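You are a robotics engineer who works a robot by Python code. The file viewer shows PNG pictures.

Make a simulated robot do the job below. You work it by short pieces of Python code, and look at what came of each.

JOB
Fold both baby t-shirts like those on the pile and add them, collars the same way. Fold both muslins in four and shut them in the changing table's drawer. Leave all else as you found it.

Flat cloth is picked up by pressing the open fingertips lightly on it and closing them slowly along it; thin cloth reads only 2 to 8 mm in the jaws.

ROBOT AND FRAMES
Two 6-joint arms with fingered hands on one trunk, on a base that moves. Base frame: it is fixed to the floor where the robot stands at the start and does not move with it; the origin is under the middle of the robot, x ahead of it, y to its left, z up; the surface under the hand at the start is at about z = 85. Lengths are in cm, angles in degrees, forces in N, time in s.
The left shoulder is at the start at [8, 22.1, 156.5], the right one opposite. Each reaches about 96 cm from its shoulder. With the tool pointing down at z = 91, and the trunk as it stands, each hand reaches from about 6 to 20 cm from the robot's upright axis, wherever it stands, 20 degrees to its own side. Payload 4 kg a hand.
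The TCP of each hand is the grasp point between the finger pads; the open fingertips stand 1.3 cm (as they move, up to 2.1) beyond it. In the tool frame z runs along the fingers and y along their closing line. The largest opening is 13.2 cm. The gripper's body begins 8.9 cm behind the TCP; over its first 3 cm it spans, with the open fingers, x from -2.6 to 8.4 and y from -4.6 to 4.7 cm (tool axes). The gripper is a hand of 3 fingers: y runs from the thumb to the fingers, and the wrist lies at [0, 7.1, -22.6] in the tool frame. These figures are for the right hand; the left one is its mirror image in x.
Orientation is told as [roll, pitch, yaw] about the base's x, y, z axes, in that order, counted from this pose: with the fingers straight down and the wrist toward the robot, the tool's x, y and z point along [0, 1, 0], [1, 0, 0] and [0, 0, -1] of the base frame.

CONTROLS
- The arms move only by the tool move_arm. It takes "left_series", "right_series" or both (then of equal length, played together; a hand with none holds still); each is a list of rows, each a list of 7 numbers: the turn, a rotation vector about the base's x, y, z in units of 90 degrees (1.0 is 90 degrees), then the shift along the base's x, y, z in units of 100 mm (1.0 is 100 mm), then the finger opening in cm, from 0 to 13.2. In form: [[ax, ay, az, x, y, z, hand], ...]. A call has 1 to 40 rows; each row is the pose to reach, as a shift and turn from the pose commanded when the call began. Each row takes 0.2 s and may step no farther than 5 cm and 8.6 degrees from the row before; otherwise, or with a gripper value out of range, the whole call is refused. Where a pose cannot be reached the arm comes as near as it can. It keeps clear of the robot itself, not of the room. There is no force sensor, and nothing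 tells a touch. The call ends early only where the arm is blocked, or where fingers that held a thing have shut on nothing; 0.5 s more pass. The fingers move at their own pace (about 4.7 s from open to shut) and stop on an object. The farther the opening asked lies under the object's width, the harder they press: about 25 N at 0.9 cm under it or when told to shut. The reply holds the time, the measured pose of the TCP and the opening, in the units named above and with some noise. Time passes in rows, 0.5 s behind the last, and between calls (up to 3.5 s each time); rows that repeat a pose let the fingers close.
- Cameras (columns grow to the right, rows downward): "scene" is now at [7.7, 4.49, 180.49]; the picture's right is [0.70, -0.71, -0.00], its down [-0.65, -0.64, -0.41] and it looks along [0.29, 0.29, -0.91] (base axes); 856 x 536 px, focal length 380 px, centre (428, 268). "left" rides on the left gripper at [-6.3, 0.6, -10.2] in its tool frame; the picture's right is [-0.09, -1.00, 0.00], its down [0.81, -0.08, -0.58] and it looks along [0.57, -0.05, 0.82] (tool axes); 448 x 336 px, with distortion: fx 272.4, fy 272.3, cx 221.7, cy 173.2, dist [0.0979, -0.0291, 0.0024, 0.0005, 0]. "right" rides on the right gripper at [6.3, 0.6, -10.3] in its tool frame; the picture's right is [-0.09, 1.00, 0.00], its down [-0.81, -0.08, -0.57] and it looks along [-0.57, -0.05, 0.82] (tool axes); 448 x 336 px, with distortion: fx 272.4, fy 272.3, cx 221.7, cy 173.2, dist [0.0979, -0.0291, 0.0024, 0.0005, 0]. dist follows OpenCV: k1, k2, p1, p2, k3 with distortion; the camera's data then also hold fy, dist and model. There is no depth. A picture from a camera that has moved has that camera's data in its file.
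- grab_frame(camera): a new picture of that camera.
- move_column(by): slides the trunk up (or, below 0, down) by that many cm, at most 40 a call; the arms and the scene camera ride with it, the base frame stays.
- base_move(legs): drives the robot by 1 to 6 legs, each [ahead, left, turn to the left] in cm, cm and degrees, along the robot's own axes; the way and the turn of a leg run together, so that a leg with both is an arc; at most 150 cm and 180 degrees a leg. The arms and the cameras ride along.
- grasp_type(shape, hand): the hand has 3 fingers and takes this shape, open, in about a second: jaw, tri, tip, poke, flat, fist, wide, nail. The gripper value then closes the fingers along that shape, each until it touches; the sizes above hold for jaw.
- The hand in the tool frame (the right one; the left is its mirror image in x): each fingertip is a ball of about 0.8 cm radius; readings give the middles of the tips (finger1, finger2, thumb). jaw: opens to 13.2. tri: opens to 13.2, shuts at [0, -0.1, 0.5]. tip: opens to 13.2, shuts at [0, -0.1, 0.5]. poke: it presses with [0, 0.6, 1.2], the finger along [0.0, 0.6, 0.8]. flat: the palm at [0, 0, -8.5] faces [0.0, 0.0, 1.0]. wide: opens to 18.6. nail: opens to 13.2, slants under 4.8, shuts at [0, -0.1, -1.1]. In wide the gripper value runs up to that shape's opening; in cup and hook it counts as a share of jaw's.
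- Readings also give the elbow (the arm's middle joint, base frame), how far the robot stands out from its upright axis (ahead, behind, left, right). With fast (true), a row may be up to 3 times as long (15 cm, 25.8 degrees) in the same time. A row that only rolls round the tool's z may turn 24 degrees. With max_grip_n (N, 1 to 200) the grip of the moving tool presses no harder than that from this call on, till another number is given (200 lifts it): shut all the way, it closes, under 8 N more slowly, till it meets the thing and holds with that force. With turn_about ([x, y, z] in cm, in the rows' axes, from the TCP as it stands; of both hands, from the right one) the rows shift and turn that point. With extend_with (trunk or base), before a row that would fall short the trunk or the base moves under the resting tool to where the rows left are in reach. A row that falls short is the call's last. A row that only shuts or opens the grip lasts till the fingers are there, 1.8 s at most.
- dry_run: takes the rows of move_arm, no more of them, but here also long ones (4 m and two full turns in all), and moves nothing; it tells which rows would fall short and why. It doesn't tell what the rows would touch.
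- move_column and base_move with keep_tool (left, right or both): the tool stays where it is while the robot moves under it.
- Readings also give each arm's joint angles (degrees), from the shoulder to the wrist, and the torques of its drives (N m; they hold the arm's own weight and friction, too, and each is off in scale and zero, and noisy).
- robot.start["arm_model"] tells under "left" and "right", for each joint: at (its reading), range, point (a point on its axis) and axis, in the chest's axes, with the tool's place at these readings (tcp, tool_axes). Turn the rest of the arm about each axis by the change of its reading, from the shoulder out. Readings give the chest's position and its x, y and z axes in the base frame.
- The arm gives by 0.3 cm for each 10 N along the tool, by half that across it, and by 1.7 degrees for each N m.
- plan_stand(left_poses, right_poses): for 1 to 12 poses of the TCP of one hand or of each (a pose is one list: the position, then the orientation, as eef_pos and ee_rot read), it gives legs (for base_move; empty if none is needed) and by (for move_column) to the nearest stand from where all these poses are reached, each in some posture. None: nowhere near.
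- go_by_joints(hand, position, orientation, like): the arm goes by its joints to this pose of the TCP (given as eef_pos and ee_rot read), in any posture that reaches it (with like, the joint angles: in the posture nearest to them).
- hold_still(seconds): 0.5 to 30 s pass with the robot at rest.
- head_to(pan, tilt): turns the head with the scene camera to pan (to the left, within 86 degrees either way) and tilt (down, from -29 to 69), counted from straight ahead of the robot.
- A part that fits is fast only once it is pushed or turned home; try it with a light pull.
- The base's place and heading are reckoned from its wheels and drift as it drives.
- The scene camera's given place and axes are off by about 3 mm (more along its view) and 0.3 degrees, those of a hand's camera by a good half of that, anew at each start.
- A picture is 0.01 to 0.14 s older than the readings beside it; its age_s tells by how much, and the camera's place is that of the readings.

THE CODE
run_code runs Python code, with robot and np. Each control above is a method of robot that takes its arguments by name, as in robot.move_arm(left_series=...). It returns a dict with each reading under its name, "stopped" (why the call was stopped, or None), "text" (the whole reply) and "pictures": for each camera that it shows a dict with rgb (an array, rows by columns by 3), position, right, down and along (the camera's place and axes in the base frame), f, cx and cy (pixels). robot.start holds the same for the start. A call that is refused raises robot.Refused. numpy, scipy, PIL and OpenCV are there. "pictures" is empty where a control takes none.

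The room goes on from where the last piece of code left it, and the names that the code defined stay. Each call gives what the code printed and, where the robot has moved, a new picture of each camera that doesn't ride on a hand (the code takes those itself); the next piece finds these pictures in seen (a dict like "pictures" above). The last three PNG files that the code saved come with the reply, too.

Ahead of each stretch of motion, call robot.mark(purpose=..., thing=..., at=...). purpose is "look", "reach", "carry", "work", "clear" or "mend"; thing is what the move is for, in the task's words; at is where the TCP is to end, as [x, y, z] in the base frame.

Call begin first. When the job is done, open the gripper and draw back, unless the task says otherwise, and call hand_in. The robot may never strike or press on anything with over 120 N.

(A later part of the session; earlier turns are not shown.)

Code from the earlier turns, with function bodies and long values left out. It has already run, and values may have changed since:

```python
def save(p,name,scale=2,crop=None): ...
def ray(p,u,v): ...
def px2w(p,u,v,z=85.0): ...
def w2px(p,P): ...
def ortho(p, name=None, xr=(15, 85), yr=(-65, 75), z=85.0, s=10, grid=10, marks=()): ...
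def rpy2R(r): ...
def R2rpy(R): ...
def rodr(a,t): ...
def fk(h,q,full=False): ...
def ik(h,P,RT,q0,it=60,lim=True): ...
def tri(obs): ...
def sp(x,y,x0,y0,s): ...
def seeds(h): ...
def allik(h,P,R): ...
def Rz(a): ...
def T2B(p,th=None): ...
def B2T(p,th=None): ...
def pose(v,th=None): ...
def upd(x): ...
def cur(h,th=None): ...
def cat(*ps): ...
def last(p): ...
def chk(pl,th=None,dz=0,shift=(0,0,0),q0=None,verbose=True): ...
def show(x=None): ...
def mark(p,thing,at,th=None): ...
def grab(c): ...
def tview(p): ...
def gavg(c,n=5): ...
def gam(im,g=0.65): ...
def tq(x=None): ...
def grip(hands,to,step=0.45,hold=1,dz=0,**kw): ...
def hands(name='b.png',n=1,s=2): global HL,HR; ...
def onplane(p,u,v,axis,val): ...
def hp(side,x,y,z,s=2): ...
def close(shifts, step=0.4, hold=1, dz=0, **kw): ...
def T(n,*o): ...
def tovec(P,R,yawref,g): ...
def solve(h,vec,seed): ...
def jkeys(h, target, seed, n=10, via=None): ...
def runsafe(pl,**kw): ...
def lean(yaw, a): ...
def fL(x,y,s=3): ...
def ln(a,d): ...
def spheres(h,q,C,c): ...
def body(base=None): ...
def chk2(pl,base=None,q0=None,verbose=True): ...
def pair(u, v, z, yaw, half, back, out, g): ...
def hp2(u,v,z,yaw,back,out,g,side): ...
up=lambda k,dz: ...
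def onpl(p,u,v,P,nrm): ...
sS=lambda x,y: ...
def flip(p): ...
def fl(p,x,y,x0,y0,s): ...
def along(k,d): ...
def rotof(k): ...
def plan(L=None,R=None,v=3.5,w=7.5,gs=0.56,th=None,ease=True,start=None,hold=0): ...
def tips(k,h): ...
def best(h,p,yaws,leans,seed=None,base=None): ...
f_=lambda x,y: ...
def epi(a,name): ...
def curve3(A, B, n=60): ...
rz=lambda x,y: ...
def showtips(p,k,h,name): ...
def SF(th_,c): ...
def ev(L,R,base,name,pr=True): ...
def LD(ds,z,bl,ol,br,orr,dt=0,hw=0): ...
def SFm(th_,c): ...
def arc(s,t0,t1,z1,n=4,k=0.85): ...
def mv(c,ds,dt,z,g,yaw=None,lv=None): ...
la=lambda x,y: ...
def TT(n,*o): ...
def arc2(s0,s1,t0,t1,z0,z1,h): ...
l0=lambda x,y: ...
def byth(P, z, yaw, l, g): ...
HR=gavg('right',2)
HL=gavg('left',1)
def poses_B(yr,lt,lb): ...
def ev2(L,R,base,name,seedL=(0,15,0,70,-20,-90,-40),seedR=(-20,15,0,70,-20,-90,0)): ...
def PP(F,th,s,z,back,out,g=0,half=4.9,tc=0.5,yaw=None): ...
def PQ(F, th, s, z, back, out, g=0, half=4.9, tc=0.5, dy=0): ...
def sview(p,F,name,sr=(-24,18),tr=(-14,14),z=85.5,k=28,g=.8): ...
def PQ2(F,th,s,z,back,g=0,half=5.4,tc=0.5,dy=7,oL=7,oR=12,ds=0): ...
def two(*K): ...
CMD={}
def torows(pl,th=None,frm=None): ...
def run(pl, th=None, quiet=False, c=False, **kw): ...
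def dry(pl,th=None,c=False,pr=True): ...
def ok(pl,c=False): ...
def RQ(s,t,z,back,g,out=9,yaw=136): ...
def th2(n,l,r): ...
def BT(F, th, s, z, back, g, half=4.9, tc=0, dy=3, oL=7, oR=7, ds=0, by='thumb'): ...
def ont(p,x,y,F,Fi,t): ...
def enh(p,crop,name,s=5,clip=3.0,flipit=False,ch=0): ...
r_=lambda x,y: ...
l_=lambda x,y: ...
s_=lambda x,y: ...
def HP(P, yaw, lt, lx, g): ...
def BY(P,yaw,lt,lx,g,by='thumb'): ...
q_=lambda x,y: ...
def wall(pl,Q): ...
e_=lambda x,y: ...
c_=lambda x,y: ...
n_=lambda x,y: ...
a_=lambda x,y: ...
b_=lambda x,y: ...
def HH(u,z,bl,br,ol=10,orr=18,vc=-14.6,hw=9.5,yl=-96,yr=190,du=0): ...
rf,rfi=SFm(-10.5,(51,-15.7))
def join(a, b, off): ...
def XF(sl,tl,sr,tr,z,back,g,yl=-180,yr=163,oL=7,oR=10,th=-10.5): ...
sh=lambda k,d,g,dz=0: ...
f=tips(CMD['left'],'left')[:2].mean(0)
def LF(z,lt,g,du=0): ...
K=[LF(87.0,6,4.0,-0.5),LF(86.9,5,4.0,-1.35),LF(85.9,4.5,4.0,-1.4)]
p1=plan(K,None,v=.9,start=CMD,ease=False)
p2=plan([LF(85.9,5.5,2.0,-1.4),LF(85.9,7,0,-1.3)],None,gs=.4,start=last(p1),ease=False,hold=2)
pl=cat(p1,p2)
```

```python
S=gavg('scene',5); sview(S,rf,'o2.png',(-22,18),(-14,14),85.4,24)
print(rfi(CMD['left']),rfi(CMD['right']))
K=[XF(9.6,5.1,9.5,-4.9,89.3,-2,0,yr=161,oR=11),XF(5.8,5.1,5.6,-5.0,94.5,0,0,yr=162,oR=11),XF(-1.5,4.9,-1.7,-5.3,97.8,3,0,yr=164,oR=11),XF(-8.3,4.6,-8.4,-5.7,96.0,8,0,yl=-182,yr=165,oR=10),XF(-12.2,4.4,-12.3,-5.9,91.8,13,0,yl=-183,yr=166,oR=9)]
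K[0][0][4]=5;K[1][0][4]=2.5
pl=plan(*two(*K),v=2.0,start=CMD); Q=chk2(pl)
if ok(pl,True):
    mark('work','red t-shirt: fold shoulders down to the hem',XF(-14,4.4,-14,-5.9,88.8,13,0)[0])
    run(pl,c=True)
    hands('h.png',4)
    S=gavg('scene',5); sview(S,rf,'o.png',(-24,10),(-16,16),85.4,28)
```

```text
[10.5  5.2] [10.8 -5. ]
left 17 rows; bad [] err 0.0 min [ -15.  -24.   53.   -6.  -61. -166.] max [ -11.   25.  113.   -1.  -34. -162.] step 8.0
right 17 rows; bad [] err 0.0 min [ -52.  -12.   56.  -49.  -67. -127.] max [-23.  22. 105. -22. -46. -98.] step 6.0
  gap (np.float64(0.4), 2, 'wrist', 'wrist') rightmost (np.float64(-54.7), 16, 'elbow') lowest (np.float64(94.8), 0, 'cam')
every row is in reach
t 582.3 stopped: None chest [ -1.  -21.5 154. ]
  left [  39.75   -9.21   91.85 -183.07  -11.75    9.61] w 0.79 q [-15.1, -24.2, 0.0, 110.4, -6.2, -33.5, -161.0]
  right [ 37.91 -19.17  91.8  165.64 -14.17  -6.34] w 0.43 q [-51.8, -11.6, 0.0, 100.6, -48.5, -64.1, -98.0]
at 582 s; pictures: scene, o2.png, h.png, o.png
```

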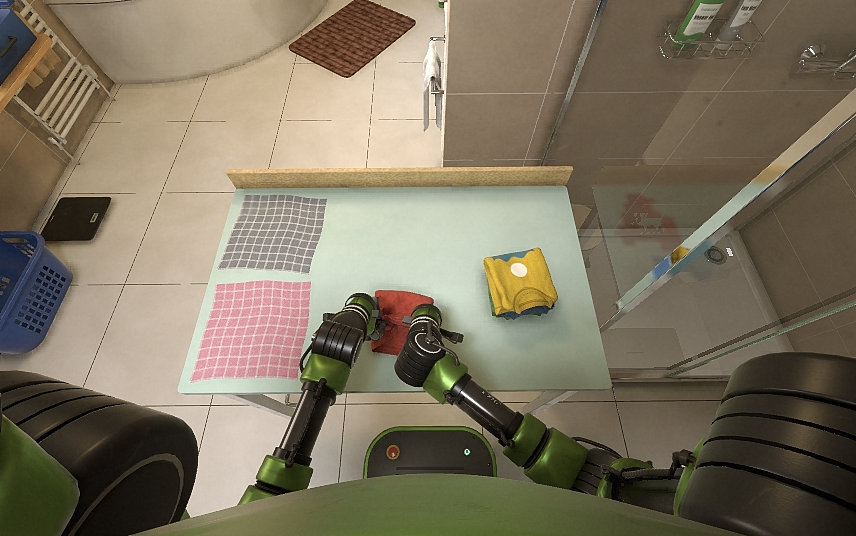

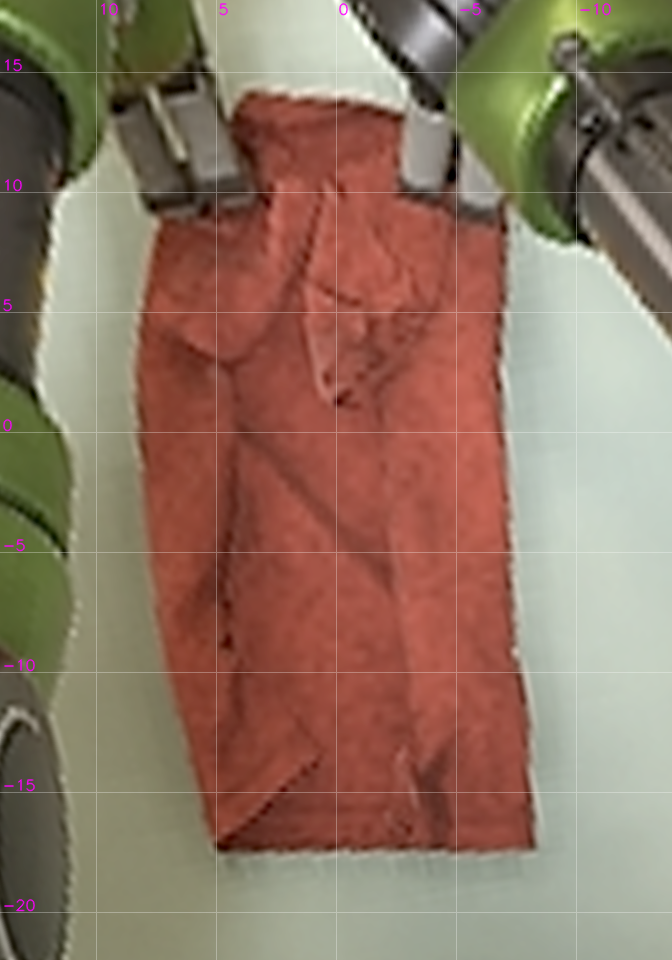

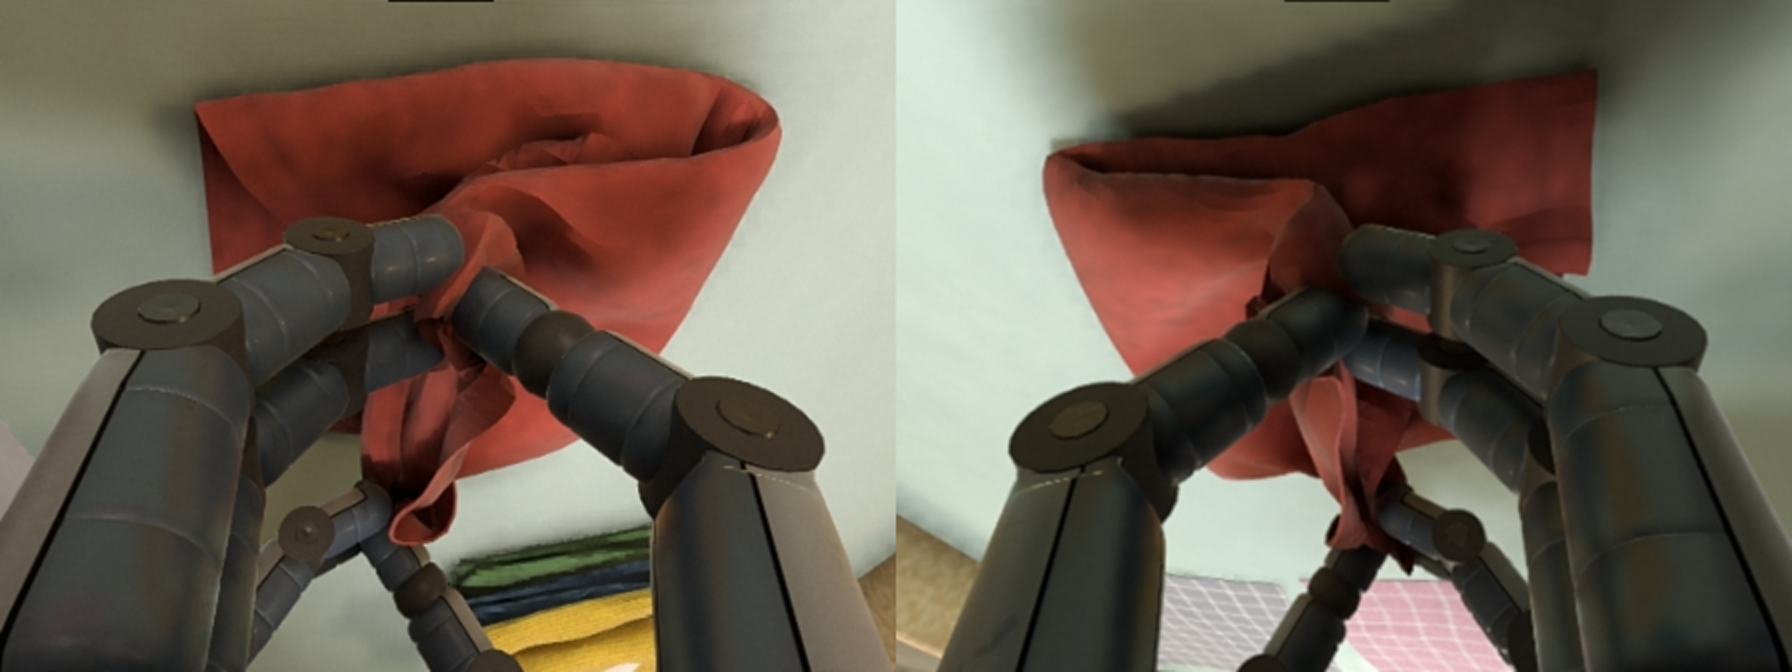

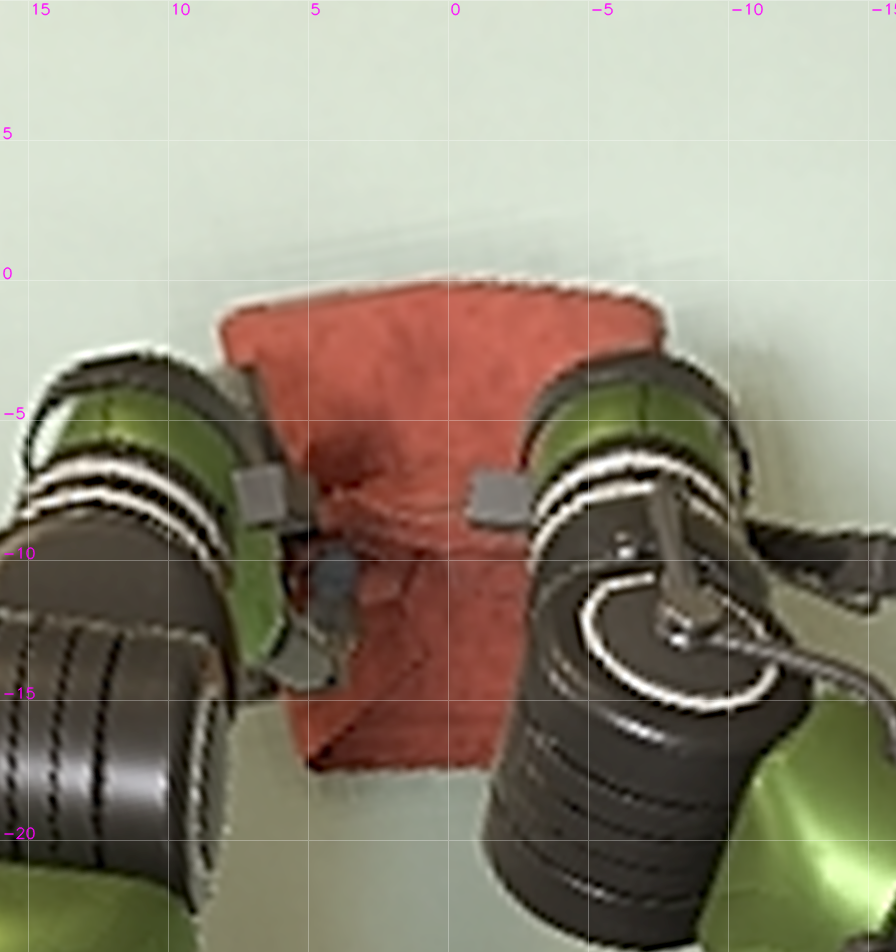

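```python
for n,x,y in [('hemL',196,102),('foldL',780,125),('edgeL',560,58),('hemmid',212,270)]: print(n,rfi(hp('l',x,y,85.4)),rfi(hp('l',x,y,86.6)))
for n,x,y in [('hemR',1596,70),('foldR',1043,175),('edgeR',1300,131),('hemmid',1590,270)]: print(n,rfi(hp('r',x,y,85.4)),rfi(hp('r',x,y,86.6)))
K=[XF(-13.7,4.5,-13.7,-6.0,89.9,15,0,yl=-184,yr=166,oL=7,oR=8),XF(-14.6,4.6,-14.6,-6.1,88.3,17,0,yl=-185,yr=166,oL=7,oR=7)]
pl=plan(*two(*K),v=1.3,start=CMD); Q=chk2(pl)
if ok(pl,True):
    run(pl,c=True)
    hands('h.png',4)
    S=gavg('scene',5); sview(S,rf,'o.png',(-24,10),(-16,16),85.4,28)
```

```text
hemL [-17.8   5.4] [-17.6   5.9]
foldL [-0.5  7.4] [-1.6  7.7]
edgeL [-8.5  8.1] [-9.1  8.4]
hemmid [-17.6   0.2] [-17.5   1.1]
hemR [-17.6  -7.9] [-17.5  -8.3]
foldR [-0.6 -6.4] [-1.8 -7.1]
edgeR [-9.9 -7.2] [-10.5  -7.7]
hemmid [-18.3  -2. ] [-18.1  -2.8]
left 5 rows; bad [] err 0.0 min [ -15.  -28.  105.   -6.  -32. -163.] max [ -14.  -24.  109.   -6.  -21. -162.] step 4.0
right 5 rows; bad [] err 0.0 min [-59. -12.  93. -57. -65. -97.] max [-53. -12.  99. -50. -64. -87.] step 3.0
  gap (np.float64(1.6), 0, 'wrist', 'wrist') rightmost (np.float64(-54.8), 1, 'elbow') lowest (np.float64(95.4), 4, 'palm')
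every row is in reach
t 584.0 stopped: None chest [ -1.  -21.5 154. ]
  left [  37.46   -8.56   88.3  -185.28  -15.5    10.13] w 0.79 q [-14.9, -27.9, 0.0, 105.0, -6.8, -20.4, -161.9]
  right [ 35.55 -18.95  88.31 165.67 -17.72  -3.71] w 0.43 q [-58.9, -11.9, 0.0, 93.6, -57.3, -66.1, -86.4]
at 584 s; pictures: scene, h.png, o.png
```

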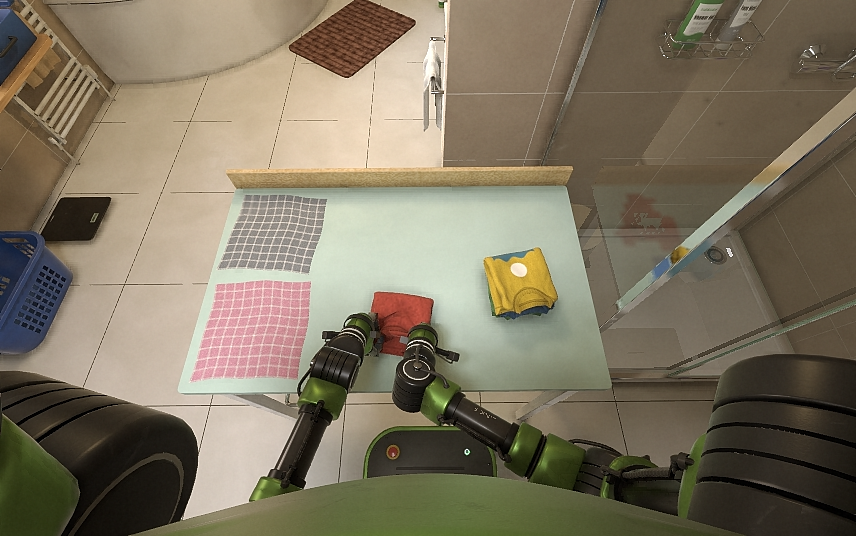

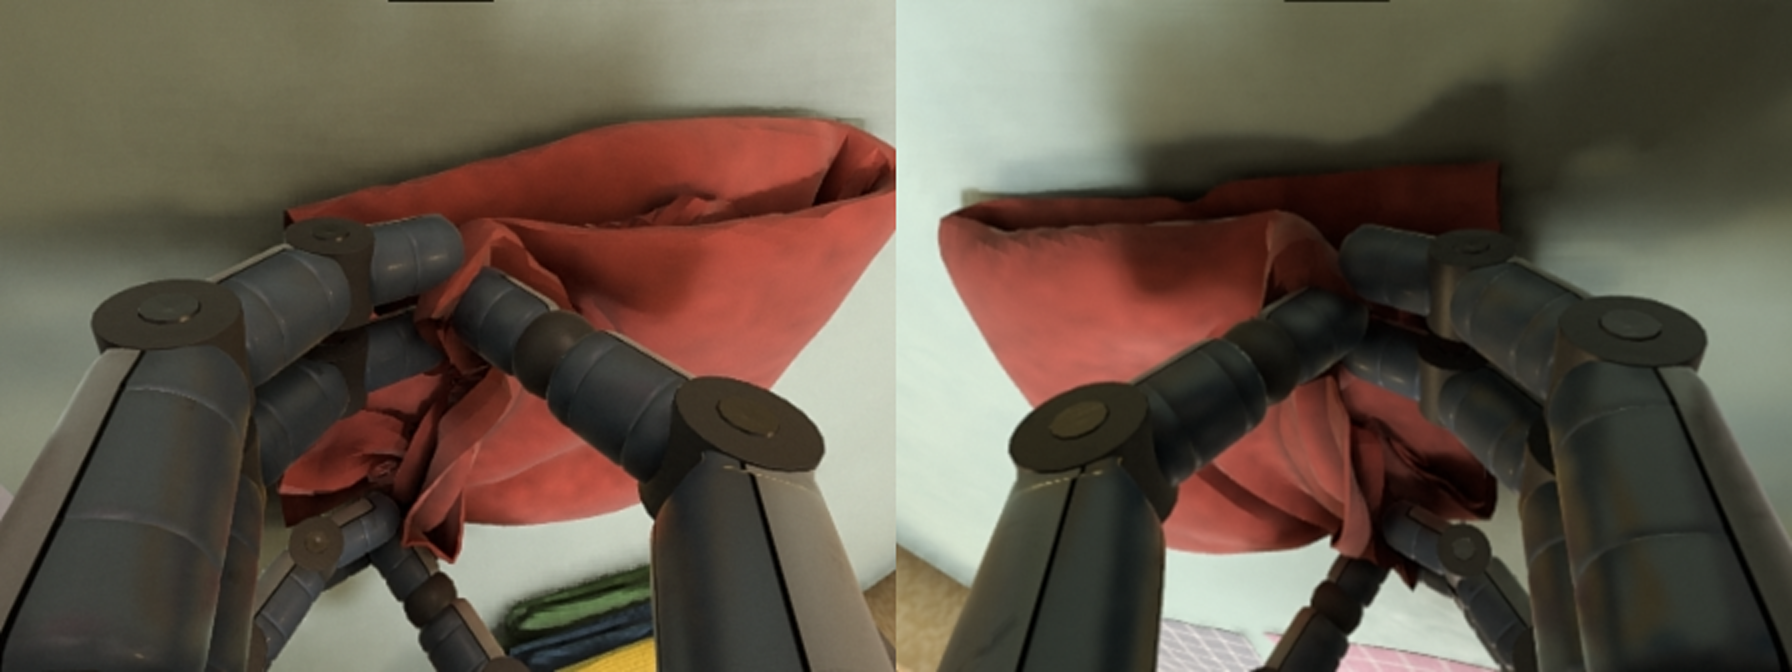

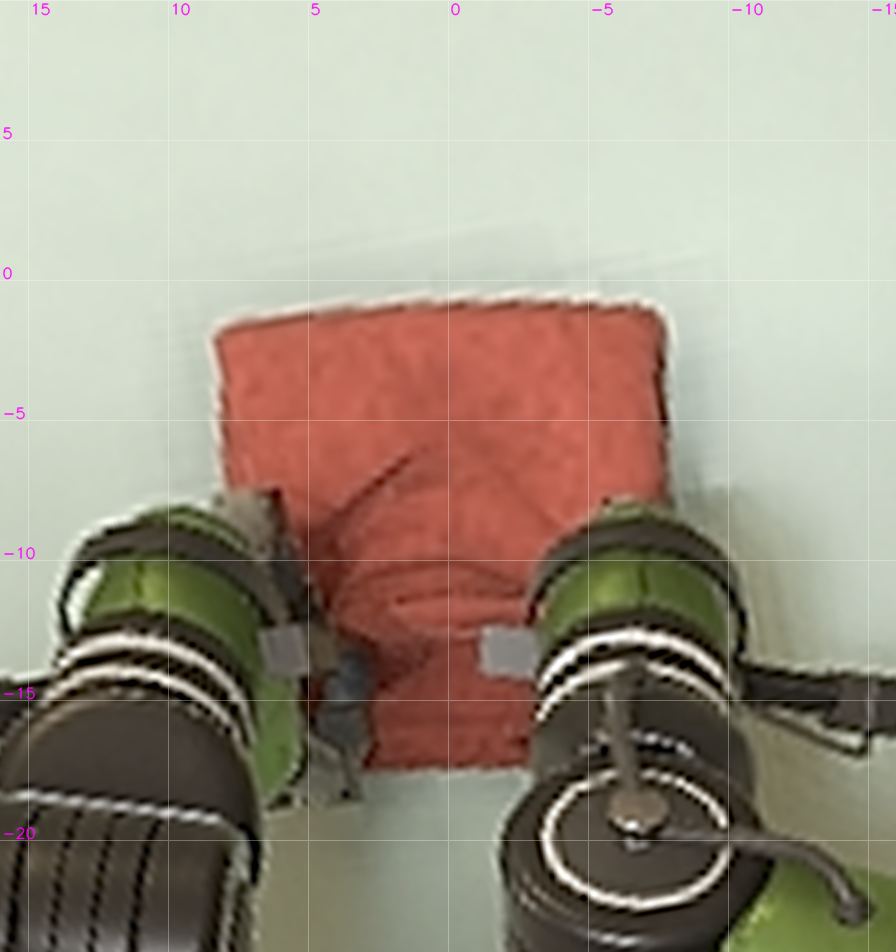

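```python
hands('h.png',6)
enh(HL,(130,90,330,300),'a.png',5,flipit=False); enh(HR,(120,90,320,310),'b.png',5)
print([ (rfi(t),t[2]) for t in tips(CMD['left'],'left')],[(rfi(t),t[2]) for t in tips(CMD['right'],'right')])
```

```text
[(array([-15.2,   3.3]), np.float64(87.8)), (array([-15.3,   5.6]), np.float64(87.4)), (array([-13.7,   4.7]), np.float64(88.1))] [(array([-15.2,  -7.2]), np.float64(87.4)), (array([-15.2,  -4.7]), np.float64(87.8)), (array([-13.7,  -6.1]), np.float64(88.1))]
at 584 s; pictures: h.png, a.png, b.png
```

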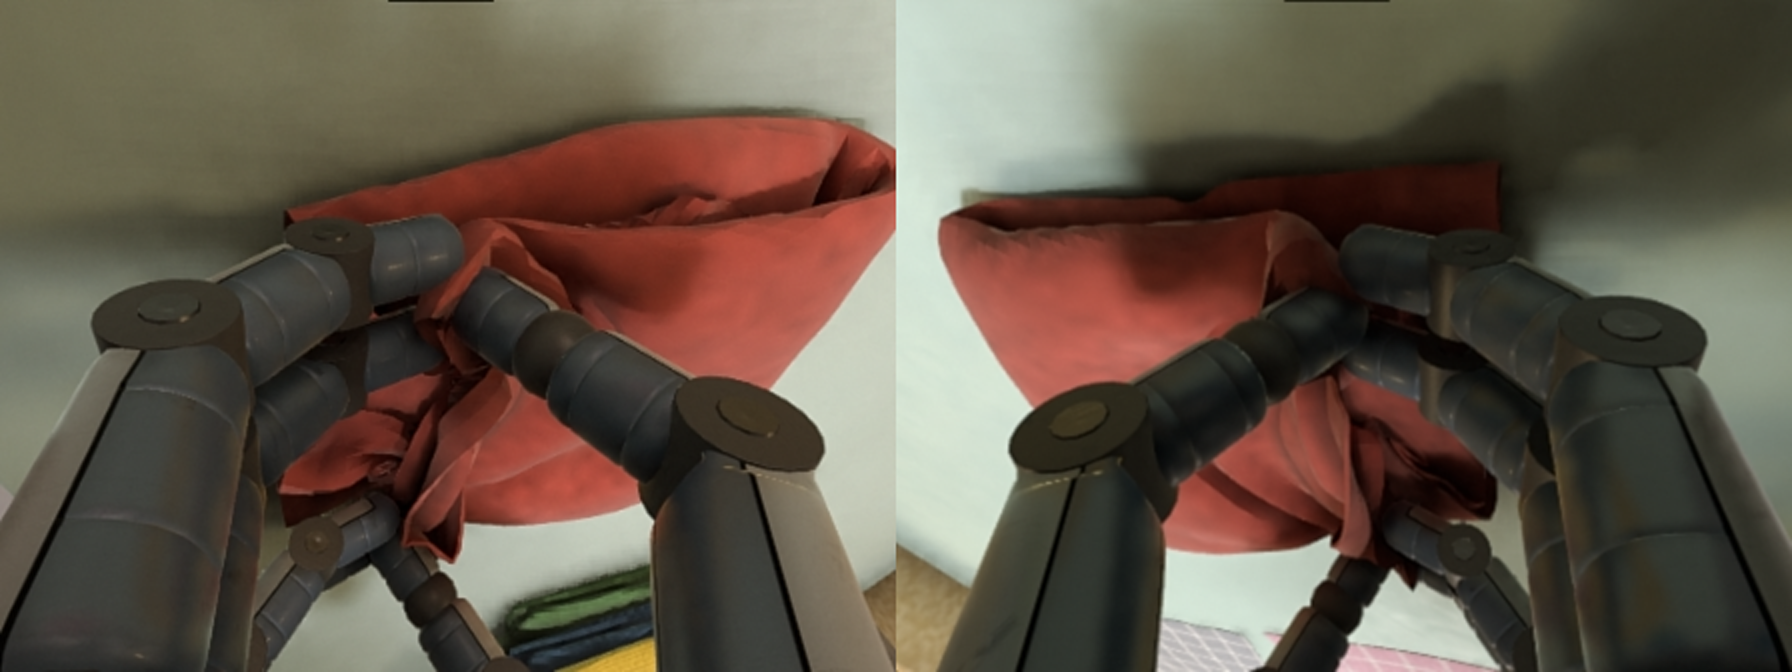

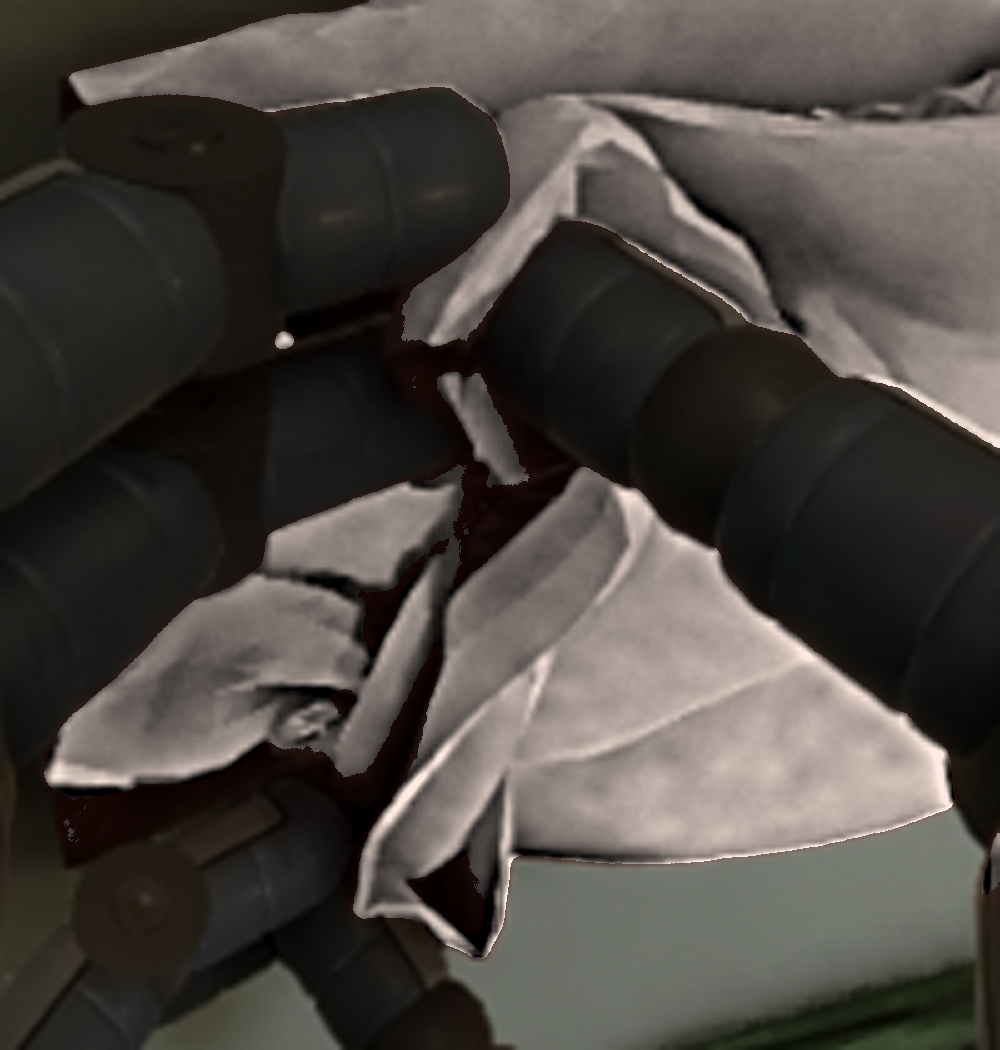

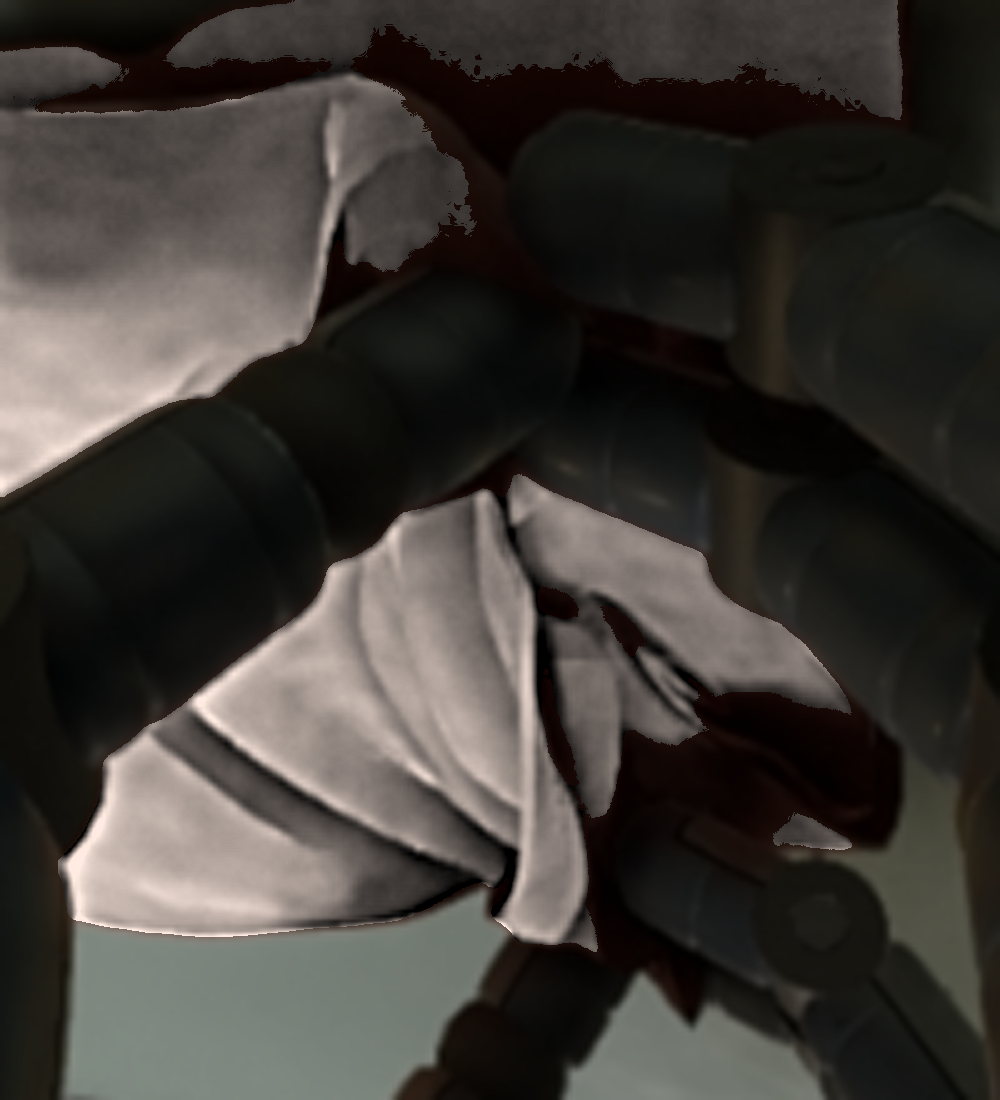

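```python
def XT(sl,tl,sr,tr,z,back,g,**kw):
    out=[]
    for k in XF(sl,tl,sr,tr,z,back,g,**kw):
        P,R=pose(k); t=B2T(R@np.array([0,-(g/2+.85),.4])); out.append([k[0]-t[0],k[1]-t[1],k[2]-t[2]]+list(k[3:]))
    return tuple(out)
kw=dict(yl=-185,yr=166,oL=7,oR=8)
K=[XT(-14.0,4.5,-14.0,-5.9,88.05,17,1.9,**kw),XT(-15.6,4.1,-15.6,-5.5,87.8,15,2.4,**kw),XT(-17.8,3.9,-17.8,-5.3,87.6,13,2.8,**kw)]
p1=plan(*two(*K),v=.9,gs=.55,start=CMD,ease=False)
K2=[XT(-18.4,4.0,-18.4,-5.4,89.2,12,3.4,**kw),XT(-16.0,4.3,-16.0,-5.7,91.2,11.5,4.4,**kw)]
p2=plan(*two(*K2),v=1.4,start=last(p1)); pl=cat(p1,p2); Q=chk2(pl)
print(min(tips(k,'left')[:,2].min() for k in pl['left']))
if ok(pl,True):
    mark('clear','red t-shirt: shoulders',K2[-1][0])
    run(pl,c=True)
    hands('h.png',4)
    S=gavg('scene',5); sview(S,rf,'o.png',(-24,10),(-16,16),85.4,28)
```

```text
left 14 rows; bad [] err 0.0 min [ -19.  -35.  105.  -14.  -30. -163.] max [ -14.  -28.  114.   -6.  -19. -153.] step 3.0
right 14 rows; bad [] err 0.0 min [-68. -14.  93. -58. -74. -90.] max [-59. -12. 102. -50. -65. -82.] step 3.0
  gap (np.float64(0.7), 8, 'wrist', 'wrist') rightmost (np.float64(-55.9), 12, 'elbow') lowest (np.float64(94.8), 8, 'palm')
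86.4
every row is in reach
t 587.2 stopped: None chest [ -1.  -21.5 154. ]
  left [  32.94   -8.29   91.05 -185.39  -10.02    9.18] w 4.43 q [-17.2, -33.4, 0.0, 114.7, -7.1, -30.2, -160.5]
  right [ 31.24 -17.58  91.06 165.82 -12.69  -5.56] w 4.28 q [-63.9, -14.1, 0.0, 102.0, -50.4, -73.5, -90.0]
at 587 s; pictures: scene, h.png, o.png
```

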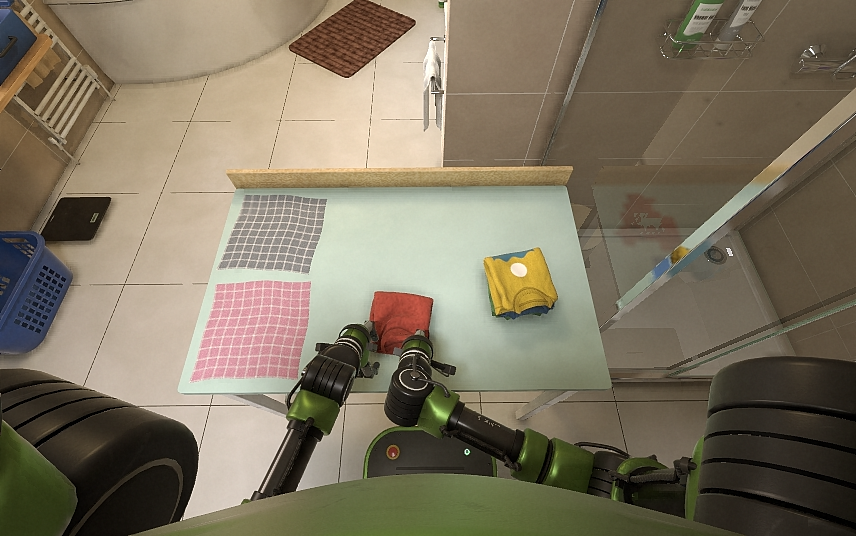

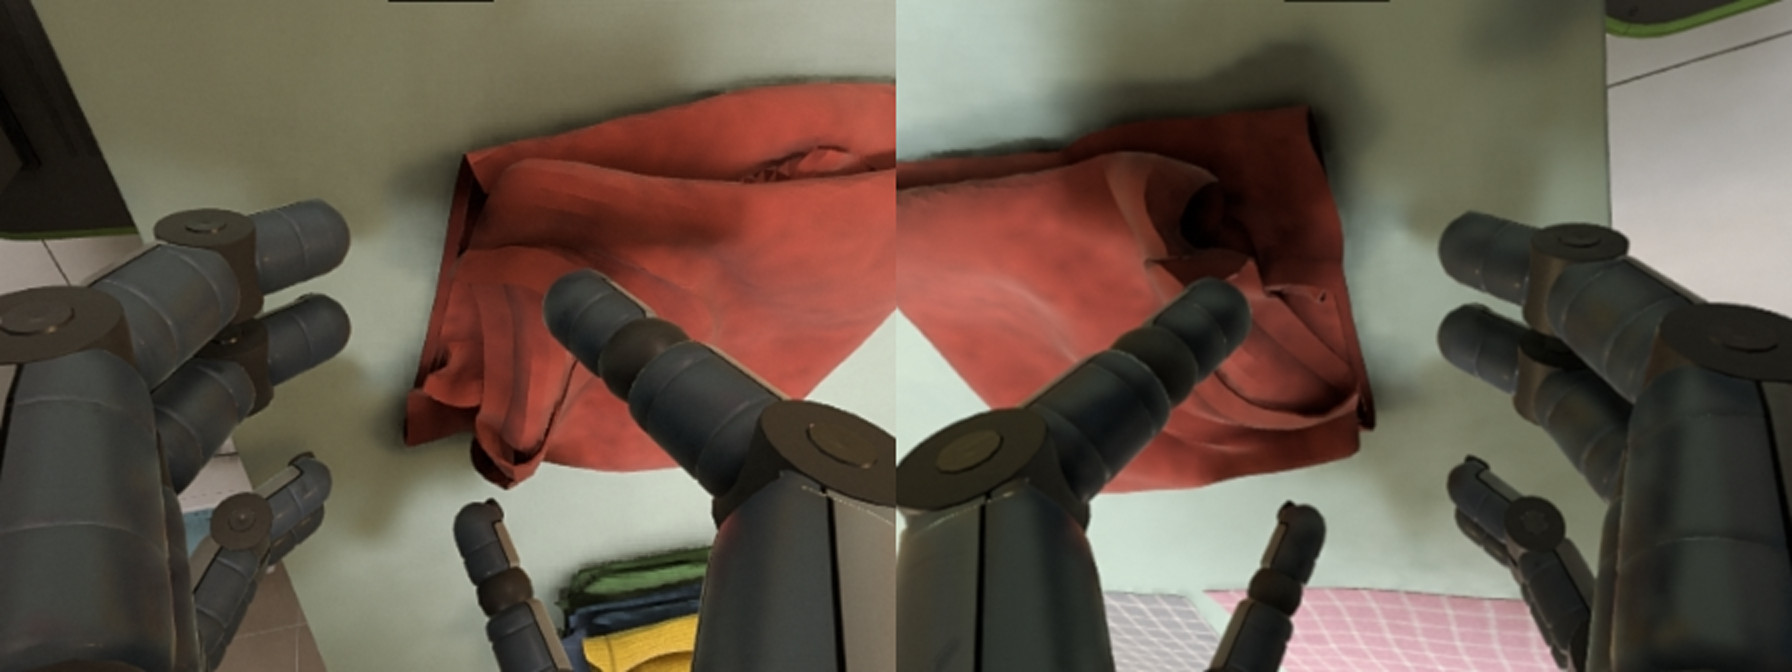

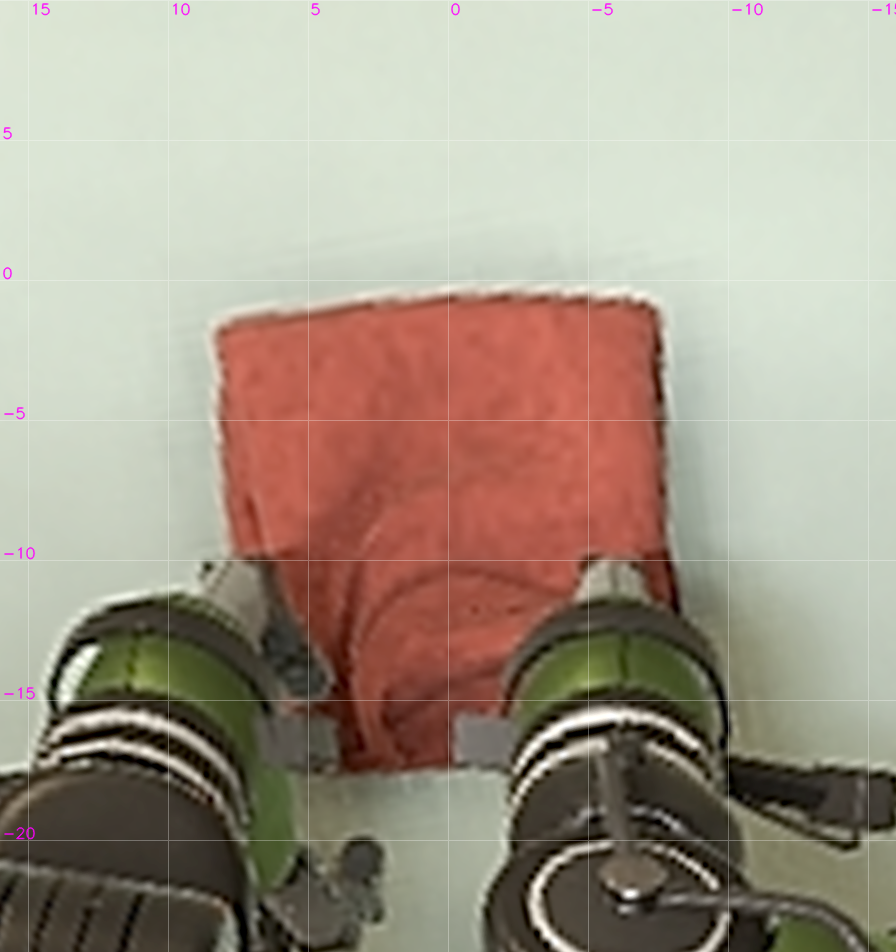

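```python
hands('h.png',8)
enh(HL,(180,50,400,260),'a.png',5); enh(HR,(60,40,260,250),'b.png',5)
S=gavg('scene',10); enh(S,(360,285,445,365),'c.png',12)
```

```text
at 587 s; pictures: a.png, b.png, c.png
```

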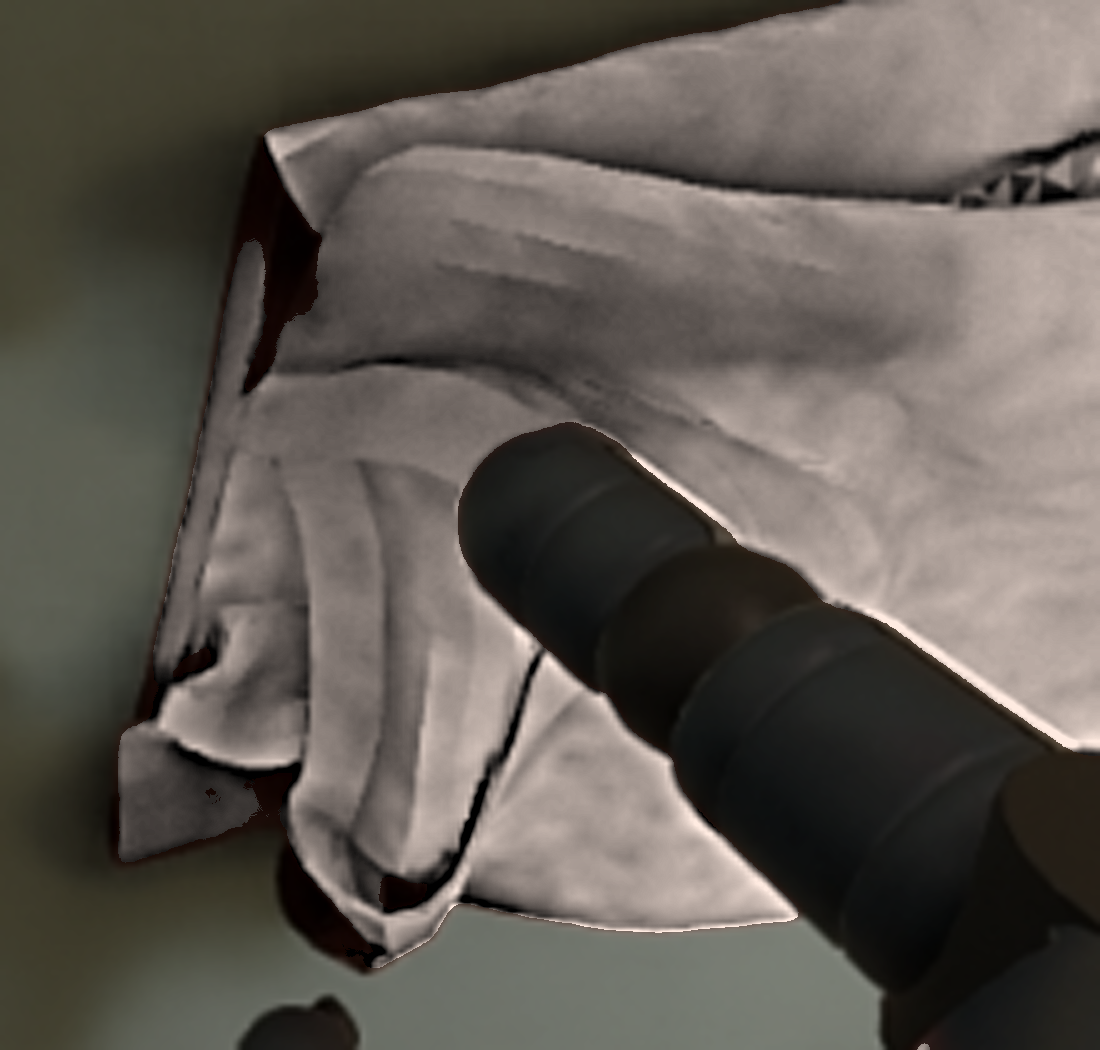

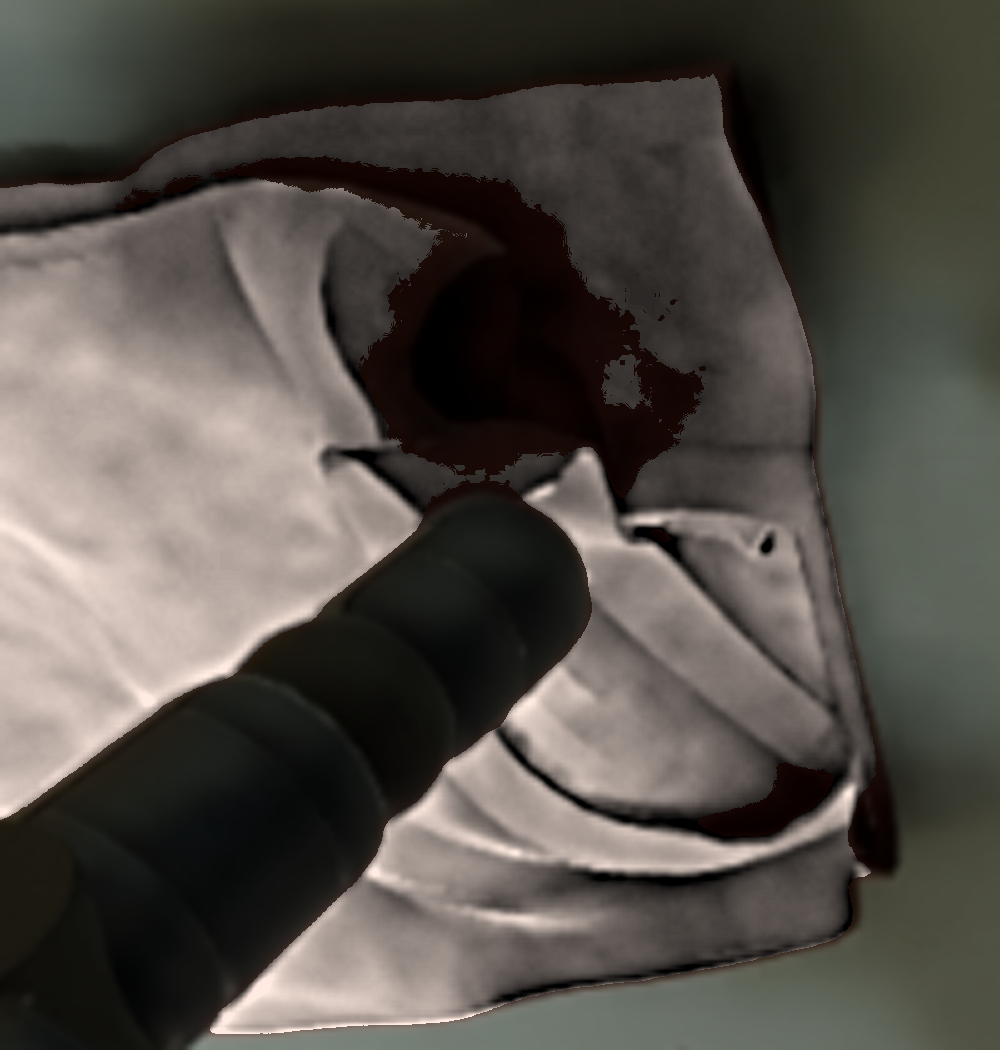

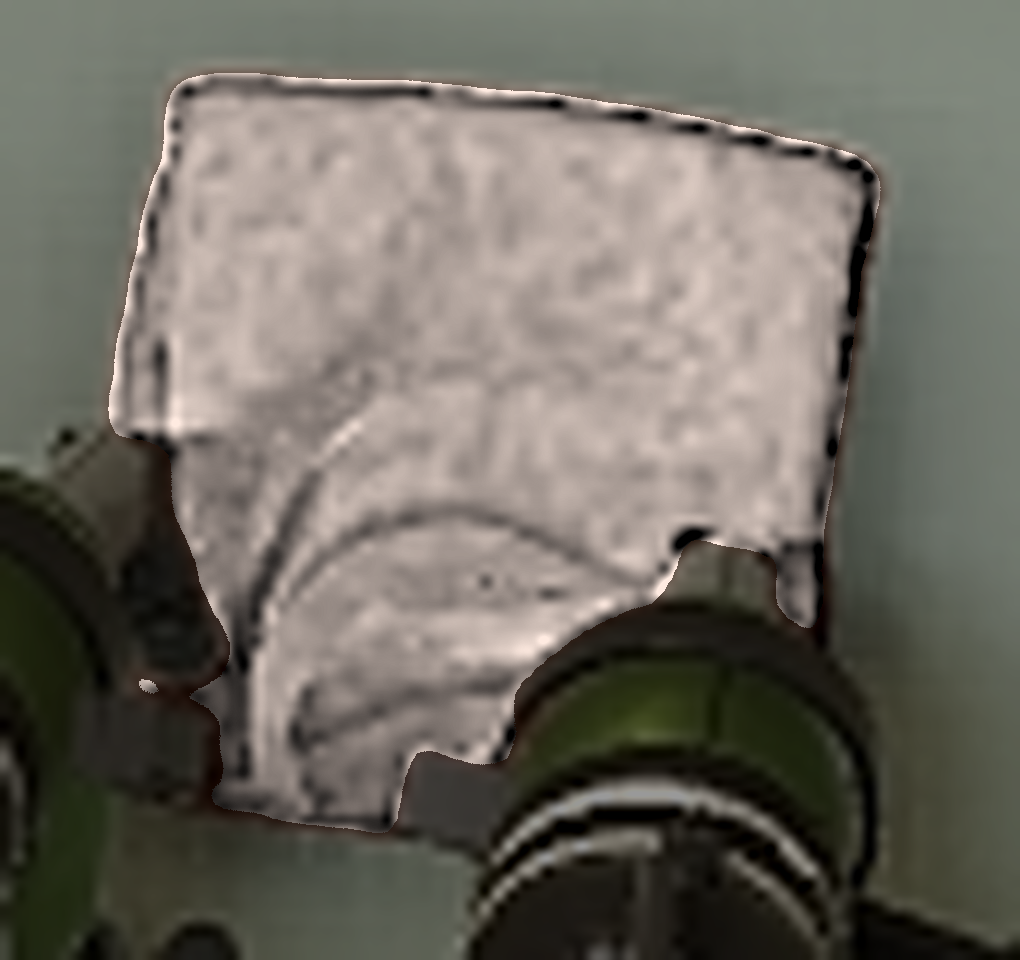

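```python
A=lambda x,y:(HL,*sp(x,y,180,50,5)); B=lambda x,y:(HR,*sp(x,y,60,40,5))
def TT(n,*o):
    X,e=tri(list(o)); print(n,rfi(X),X[2].round(1),e)
TT('top-1',A(375,968),B(325,455)); TT('top-2',A(375,968),B(585,450)); TT('top-3',A(375,968),B(325,290)); TT('top-4',A(375,968),B(480,480))
TT('back-1',A(290,800),B(585,450)); TT('back-2',A(290,800),B(625,525))
TT('hemR',A(120,860),B(725,70)); TT('hemL',A(268,133),B(893,872)); TT('colL',A(235,440),B(860,780)); TT('shL',A(400,150),B(848,935))
TT('hemflapR',A(160,725),B(800,530))
for z in (87,88,89): print(z,[rfi(px2w(*B(x,y),z)) for x,y in[(260,180),(325,290),(500,250),(415,380),(380,430),(220,225)]])
```

```text
top-1 [-14.   -6.1] 89.4 [array([2.8, 1.6]), array([ 4.6, -1.8])]
top-2 [-15.4  -5.4] 89.3 [array([-12.4,  -4.6]), array([-17.2,   7.3])]
top-3 [-13.7  -7.3] 88.5 [array([-1.2, -0.7]), array([-2.2,  0.7])]
top-4 [-14.8  -5.4] 89.5 [array([-5. , -2.4]), array([-7.4,  3. ])]
back-1 [-15.5  -4.5] 87.3 [array([0.5, 0.1]), array([ 0.6, -0.2])]
back-2 [-15.8  -3.7] 87.8 [array([-0.5, -0.2]), array([-0.7,  0.2])]
hemR [-17.5  -8. ] 85.7 [array([-0.7, -0.2]), array([-1.2,  0.3])]
hemL [-17.7   5.4] 85.8 [array([1.4, 0.3]), array([ 0.9, -0.2])]
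colL [-17.7   1.9] 86.8 [array([-0.6, -0.2]), array([-0.5,  0.1])]
shL [-16.8   5.8] 86.8 [array([-2.5, -0.7]), array([-1.5,  0.4])]
hemflapR [-17.8  -3. ] 87.0 [array([0.3, 0. ]), array([ 0.3, -0.1])]
87 [array([-12.7,  -7.8]), array([-12.8,  -6.6]), array([-15.1,  -6.9]), array([-13.5,  -5.4]), array([-12.7,  -4.7]), array([-11.9,  -7.4])]
88 [array([-13.4,  -8.2]), array([-13.5,  -7.1]), array([-15.6,  -7.4]), array([-14.1,  -5.9]), array([-13.4,  -5.3]), array([-12.7,  -7.8])]
89 [array([-14.1,  -8.6]), array([-14.2,  -7.6]), array([-16.2,  -7.8]), array([-14.8,  -6.5]), array([-14.1,  -6. ]), array([-13.5,  -8.3])]
at 587 s; pictures: none, as the robot has not moved
```

```python
kw=dict(yl=-186,yr=167,oL=7,oR=8)
Rk=[XT(0,0,s,t,z,b,g,**kw)[1] for s,t,z,b,g in[(-12.6,-6.4,91.0,10,4.2),(-10.9,-6.7,89.4,8,4.0),(-11.6,-6.7,88.4,7,3.8),(-14.2,-6.6,87.9,6,3.6),(-16.0,-6.5,87.2,5,3.5),(-16.6,-6.5,86.9,5,3.5)]]
Rk2=[XT(0,0,s,t,z,b,g,**kw)[1] for s,t,z,b,g in[(-16.7,-6.5,88.4,7,3.9),(-14.5,-6.3,90.4,11,4.7)]]
p1=plan(None,Rk,v=1.2,start=CMD,ease=False); p2=plan(None,Rk2,v=1.4,start=last(p1)); pr=cat(p1,p2)
n=len(pr['right']); Lh=XT(-13.5,3.9,0,0,90.4,11.5,4.8,**kw)[0]
pl_=plan([Lh],None,v=0.5,start=CMD)
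pl=join(pr,pl_,max(0,n-len(pl_['left']))); Q=chk2(pl)
print(min(tips(k,'right')[:2,2].min() for k in pl['right']))
if ok(pl,True):
    mark('work','red t-shirt: flatten right shoulder',Rk[-1])
    run(pl,c=True)
    hands('h.png',5); enh(HR,(40,40,280,280),'b.png',4); enh(HL,(160,50,420,280),'a.png',4)
```

```text
left 16 rows; bad [] err 0.0 min [ -17.  -33.  111.   -7.  -31. -163.] max [ -17.  -29.  114.   -5.  -30. -161.] step 1.0
right 16 rows; bad [] err 0.0 min [ -61.  -15.   97.  -49.  -71. -100.] max [-51. -11. 102. -43. -62. -92.] step 3.0
  gap (np.float64(1.2), 0, 'wrist', 'wrist') rightmost (np.float64(-56.2), 13, 'elbow') lowest (np.float64(94.6), 10, 'palm')
86.2
every row is in reach
t 590.8 stopped: None chest [ -1.  -21.5 154. ]
  left [  35.12   -9.06   90.15 -185.9    -9.93    9.37] w 4.82 q [-17.1, -29.5, 0.0, 111.2, -6.0, -30.5, -161.8]
  right [ 32.45 -18.47  90.25 166.97 -11.89  -5.98] w 4.72 q [-60.2, -14.4, 0.0, 101.2, -49.1, -69.0, -92.5]
at 591 s; pictures: scene, h.png, b.png, a.png
```

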